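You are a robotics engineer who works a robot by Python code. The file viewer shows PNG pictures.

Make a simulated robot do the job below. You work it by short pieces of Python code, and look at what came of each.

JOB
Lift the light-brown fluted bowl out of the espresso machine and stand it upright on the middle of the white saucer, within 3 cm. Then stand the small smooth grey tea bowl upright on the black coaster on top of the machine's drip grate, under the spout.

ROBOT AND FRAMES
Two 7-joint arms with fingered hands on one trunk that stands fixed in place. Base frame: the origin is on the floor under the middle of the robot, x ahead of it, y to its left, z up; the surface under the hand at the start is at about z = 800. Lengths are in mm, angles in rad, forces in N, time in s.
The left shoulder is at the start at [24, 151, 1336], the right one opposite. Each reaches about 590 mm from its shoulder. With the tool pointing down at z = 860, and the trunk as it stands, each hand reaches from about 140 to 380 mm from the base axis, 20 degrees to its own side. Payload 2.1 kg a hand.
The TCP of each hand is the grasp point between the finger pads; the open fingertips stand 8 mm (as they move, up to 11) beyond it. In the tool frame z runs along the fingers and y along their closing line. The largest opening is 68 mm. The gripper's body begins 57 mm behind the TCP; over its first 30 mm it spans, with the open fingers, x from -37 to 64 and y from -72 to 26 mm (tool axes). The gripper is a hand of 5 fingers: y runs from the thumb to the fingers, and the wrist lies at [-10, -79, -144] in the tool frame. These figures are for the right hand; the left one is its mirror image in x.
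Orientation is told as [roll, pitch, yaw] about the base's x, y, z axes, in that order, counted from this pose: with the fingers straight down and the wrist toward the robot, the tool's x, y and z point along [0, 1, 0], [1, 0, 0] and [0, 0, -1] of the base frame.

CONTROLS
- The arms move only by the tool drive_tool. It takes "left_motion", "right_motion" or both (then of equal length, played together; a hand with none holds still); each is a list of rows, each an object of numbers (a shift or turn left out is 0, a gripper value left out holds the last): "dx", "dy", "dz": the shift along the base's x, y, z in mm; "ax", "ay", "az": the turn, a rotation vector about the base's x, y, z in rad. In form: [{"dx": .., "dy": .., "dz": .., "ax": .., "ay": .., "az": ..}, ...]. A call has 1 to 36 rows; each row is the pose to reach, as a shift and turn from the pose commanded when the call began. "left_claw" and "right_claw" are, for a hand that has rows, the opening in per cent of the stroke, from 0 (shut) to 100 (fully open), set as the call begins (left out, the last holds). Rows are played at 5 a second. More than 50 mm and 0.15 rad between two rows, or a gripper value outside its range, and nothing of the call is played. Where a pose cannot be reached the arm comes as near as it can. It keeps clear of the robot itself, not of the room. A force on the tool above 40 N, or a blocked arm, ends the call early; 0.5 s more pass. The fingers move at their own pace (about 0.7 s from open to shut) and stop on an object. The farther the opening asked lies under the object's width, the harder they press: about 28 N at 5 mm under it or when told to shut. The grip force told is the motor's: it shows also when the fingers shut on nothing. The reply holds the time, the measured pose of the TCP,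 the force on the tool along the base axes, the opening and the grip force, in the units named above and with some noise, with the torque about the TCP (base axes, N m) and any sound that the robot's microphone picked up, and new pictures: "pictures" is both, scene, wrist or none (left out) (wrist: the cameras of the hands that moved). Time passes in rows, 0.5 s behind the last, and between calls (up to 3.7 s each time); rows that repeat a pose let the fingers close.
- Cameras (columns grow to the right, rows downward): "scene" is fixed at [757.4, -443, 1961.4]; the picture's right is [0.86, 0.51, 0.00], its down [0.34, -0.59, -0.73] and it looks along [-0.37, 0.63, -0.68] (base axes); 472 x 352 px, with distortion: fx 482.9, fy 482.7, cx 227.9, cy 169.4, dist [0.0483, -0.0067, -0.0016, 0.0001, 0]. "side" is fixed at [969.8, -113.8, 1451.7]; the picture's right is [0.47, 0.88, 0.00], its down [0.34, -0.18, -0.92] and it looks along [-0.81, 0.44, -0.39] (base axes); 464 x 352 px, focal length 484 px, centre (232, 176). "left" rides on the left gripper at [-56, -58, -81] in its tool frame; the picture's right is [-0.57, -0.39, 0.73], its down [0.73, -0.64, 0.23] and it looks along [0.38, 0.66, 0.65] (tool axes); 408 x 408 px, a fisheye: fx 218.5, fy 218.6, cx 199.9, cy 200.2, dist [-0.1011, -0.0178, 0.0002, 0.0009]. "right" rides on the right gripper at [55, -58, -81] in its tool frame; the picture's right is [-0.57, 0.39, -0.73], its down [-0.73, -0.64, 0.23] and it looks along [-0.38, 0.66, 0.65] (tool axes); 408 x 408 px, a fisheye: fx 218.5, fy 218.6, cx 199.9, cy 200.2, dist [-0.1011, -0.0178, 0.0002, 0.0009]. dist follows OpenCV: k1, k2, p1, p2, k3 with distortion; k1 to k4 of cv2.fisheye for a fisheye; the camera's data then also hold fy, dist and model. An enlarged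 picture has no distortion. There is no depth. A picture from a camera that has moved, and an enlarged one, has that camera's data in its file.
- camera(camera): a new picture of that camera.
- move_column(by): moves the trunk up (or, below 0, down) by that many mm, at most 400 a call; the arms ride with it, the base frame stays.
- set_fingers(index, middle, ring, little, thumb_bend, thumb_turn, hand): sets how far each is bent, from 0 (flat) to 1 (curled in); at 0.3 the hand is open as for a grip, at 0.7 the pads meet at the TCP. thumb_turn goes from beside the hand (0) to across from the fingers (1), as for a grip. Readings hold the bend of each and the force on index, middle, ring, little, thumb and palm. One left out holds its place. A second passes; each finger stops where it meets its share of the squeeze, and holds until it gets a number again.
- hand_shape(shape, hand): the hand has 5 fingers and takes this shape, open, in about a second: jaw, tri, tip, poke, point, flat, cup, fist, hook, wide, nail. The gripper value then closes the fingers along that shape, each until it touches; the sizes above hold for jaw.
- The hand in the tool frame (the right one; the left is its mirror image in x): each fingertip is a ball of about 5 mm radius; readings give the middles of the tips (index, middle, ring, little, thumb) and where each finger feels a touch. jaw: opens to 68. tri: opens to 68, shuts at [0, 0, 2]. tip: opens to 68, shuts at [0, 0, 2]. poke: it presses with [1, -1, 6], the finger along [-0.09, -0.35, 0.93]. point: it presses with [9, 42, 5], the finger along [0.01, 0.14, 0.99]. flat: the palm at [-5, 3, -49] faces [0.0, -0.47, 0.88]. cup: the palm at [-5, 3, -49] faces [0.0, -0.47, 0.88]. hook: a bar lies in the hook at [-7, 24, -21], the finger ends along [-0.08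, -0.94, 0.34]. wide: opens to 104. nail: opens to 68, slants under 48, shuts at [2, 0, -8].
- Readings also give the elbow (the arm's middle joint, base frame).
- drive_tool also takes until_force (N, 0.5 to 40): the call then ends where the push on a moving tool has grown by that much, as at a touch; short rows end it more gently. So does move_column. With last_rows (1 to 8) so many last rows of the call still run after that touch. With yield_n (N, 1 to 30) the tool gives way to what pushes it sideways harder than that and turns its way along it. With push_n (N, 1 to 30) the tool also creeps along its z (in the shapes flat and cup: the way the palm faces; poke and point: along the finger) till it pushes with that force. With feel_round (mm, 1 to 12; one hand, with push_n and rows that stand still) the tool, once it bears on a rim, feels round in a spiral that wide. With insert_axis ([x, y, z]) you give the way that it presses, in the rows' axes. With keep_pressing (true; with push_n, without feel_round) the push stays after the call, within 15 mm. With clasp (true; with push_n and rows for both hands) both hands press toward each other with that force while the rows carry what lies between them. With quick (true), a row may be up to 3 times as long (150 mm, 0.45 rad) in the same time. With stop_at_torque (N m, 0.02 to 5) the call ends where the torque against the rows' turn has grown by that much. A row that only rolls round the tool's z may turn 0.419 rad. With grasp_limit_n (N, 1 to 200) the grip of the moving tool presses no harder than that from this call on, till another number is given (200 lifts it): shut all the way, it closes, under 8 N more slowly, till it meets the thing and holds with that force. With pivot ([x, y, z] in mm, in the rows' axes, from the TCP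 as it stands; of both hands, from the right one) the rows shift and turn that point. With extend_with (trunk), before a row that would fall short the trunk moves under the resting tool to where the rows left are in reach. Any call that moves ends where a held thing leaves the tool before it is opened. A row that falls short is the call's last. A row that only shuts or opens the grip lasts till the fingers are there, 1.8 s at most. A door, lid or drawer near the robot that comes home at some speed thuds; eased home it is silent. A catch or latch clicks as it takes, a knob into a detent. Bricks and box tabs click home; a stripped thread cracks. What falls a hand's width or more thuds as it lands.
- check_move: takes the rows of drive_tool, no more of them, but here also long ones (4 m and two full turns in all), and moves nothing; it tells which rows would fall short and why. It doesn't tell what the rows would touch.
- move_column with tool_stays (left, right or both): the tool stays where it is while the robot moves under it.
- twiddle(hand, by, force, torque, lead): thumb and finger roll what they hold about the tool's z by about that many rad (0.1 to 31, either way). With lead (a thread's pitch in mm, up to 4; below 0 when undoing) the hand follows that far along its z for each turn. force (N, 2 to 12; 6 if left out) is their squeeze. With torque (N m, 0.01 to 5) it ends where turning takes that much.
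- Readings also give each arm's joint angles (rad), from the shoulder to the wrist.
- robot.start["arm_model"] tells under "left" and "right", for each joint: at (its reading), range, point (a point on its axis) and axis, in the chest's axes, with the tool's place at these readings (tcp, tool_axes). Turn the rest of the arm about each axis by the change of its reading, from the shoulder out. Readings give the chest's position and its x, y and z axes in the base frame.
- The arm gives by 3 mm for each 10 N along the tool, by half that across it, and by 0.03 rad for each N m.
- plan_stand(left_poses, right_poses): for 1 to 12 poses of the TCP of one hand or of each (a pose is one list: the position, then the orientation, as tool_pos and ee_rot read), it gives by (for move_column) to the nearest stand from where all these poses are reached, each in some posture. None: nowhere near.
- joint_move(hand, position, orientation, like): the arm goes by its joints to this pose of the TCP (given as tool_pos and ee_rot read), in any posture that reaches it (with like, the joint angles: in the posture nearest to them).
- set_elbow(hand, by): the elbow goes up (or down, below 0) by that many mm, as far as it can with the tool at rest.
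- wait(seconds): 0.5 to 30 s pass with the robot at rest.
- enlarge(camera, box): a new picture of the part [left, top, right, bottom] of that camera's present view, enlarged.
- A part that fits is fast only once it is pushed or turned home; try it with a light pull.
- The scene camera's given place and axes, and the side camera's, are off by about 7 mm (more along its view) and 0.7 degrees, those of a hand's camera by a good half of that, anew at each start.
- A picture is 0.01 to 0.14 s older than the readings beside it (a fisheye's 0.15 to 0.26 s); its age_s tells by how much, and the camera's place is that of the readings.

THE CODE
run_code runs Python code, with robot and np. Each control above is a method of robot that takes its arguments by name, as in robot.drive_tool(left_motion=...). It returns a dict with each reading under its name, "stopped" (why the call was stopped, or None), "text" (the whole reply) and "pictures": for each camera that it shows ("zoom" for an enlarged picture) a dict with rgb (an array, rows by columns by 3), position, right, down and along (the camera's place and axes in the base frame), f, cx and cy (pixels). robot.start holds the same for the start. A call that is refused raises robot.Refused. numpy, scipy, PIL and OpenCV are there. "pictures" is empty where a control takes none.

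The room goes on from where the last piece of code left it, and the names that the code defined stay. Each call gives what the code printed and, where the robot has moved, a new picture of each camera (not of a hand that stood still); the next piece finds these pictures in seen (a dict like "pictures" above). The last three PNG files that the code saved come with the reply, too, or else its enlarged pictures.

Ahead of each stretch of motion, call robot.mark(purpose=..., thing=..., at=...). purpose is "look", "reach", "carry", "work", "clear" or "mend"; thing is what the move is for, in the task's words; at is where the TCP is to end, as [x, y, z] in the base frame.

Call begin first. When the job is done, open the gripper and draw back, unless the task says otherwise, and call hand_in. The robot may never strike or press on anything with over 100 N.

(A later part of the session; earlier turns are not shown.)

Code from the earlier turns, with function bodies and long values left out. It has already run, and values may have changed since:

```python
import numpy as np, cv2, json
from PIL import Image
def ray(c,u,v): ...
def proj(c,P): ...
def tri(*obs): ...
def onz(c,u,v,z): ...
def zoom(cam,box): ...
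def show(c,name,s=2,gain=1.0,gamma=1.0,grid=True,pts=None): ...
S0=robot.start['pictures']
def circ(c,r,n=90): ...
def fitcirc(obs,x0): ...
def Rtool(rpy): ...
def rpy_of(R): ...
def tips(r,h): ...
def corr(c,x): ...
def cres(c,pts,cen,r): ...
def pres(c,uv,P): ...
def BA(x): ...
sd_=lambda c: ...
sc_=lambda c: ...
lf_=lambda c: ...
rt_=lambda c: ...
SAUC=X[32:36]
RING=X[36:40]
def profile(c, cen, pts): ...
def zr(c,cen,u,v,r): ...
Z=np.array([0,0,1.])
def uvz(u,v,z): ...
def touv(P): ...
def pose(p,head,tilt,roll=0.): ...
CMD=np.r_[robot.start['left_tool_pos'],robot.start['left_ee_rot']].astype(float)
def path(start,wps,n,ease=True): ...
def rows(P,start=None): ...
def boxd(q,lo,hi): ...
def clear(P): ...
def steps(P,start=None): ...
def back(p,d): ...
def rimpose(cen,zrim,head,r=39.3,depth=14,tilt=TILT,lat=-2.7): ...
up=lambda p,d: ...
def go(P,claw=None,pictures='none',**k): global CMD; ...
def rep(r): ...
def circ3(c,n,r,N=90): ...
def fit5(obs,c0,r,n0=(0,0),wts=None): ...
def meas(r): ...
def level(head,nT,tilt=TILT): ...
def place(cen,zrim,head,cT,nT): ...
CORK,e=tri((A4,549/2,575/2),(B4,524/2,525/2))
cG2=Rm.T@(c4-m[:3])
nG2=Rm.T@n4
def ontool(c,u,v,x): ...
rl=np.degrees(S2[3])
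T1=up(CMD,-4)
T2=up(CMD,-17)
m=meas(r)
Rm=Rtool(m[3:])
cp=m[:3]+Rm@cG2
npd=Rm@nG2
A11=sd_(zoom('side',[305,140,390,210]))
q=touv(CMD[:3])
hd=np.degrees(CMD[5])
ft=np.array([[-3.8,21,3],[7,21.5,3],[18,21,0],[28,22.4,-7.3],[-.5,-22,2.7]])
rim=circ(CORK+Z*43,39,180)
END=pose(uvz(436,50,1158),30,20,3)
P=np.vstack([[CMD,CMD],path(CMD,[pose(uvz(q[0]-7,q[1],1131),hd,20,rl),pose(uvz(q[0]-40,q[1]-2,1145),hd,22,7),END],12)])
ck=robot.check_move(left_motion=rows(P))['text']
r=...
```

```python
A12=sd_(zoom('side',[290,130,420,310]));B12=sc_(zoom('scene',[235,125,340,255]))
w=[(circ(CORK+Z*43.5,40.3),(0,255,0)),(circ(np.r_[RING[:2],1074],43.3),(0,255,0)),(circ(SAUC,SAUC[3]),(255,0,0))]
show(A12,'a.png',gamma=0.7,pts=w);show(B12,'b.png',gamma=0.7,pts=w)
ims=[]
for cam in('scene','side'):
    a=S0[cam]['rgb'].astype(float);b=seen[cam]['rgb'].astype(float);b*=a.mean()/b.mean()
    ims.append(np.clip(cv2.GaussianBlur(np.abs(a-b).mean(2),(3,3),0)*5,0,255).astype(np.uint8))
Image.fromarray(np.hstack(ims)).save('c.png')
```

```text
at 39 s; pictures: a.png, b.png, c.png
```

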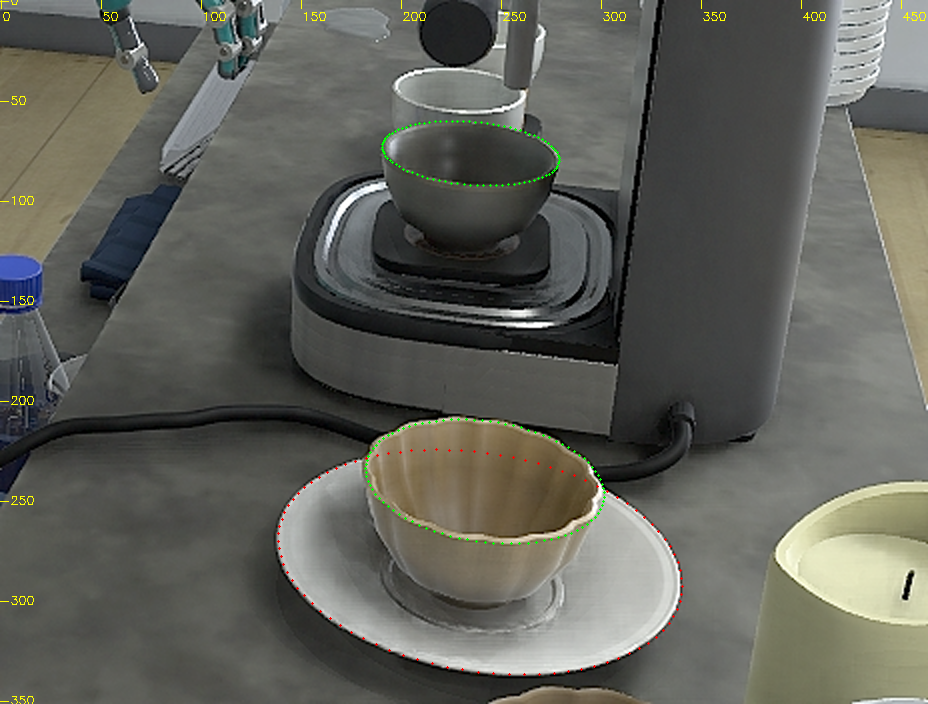

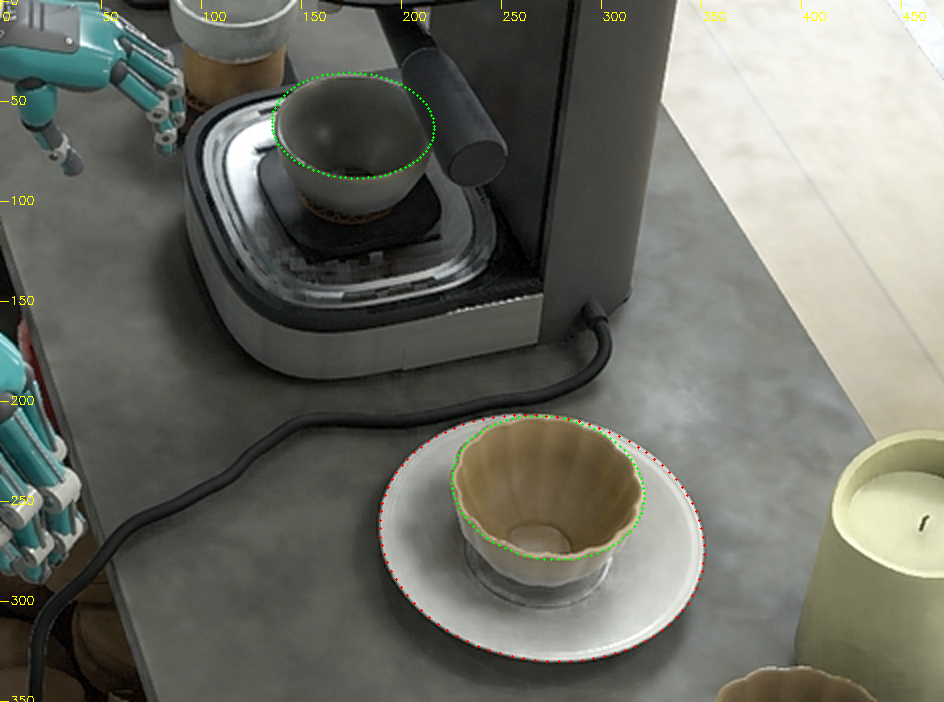

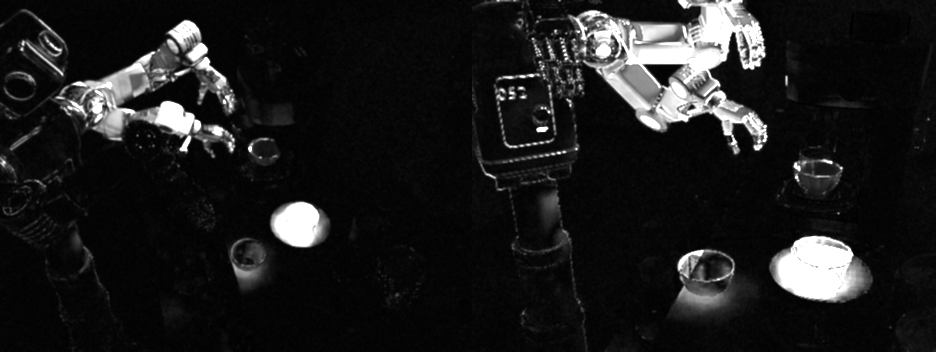

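```python
J2=zoom('side',[300,20,464,180]);show(J2,'a.png',gamma=0.7)
```

```text
at 39 s; pictures: a.png
```

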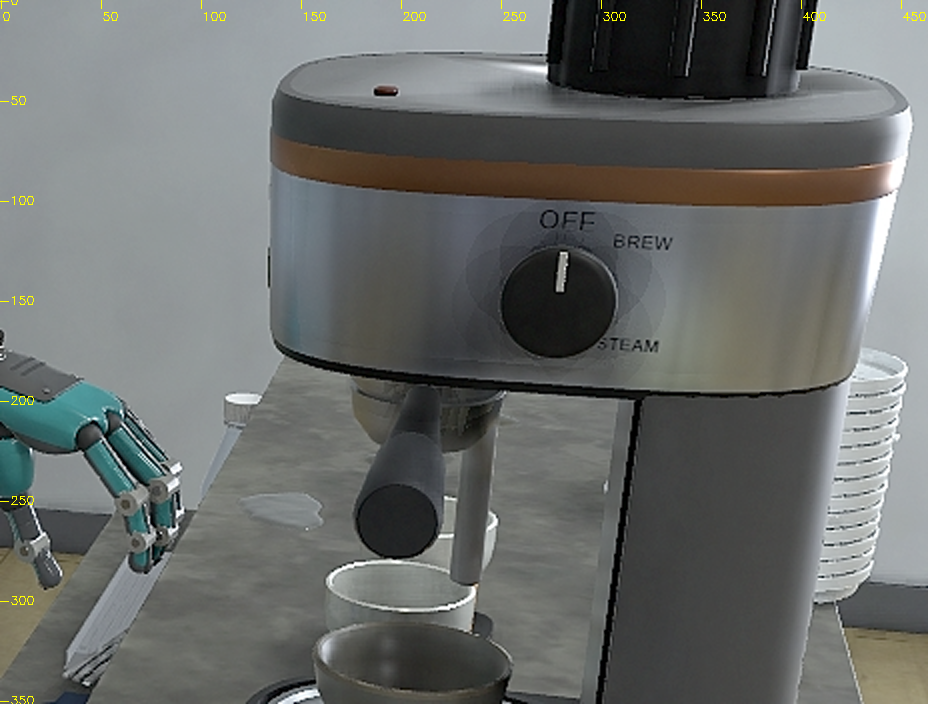

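Request:
hand_in()

```text
Handed in.
```

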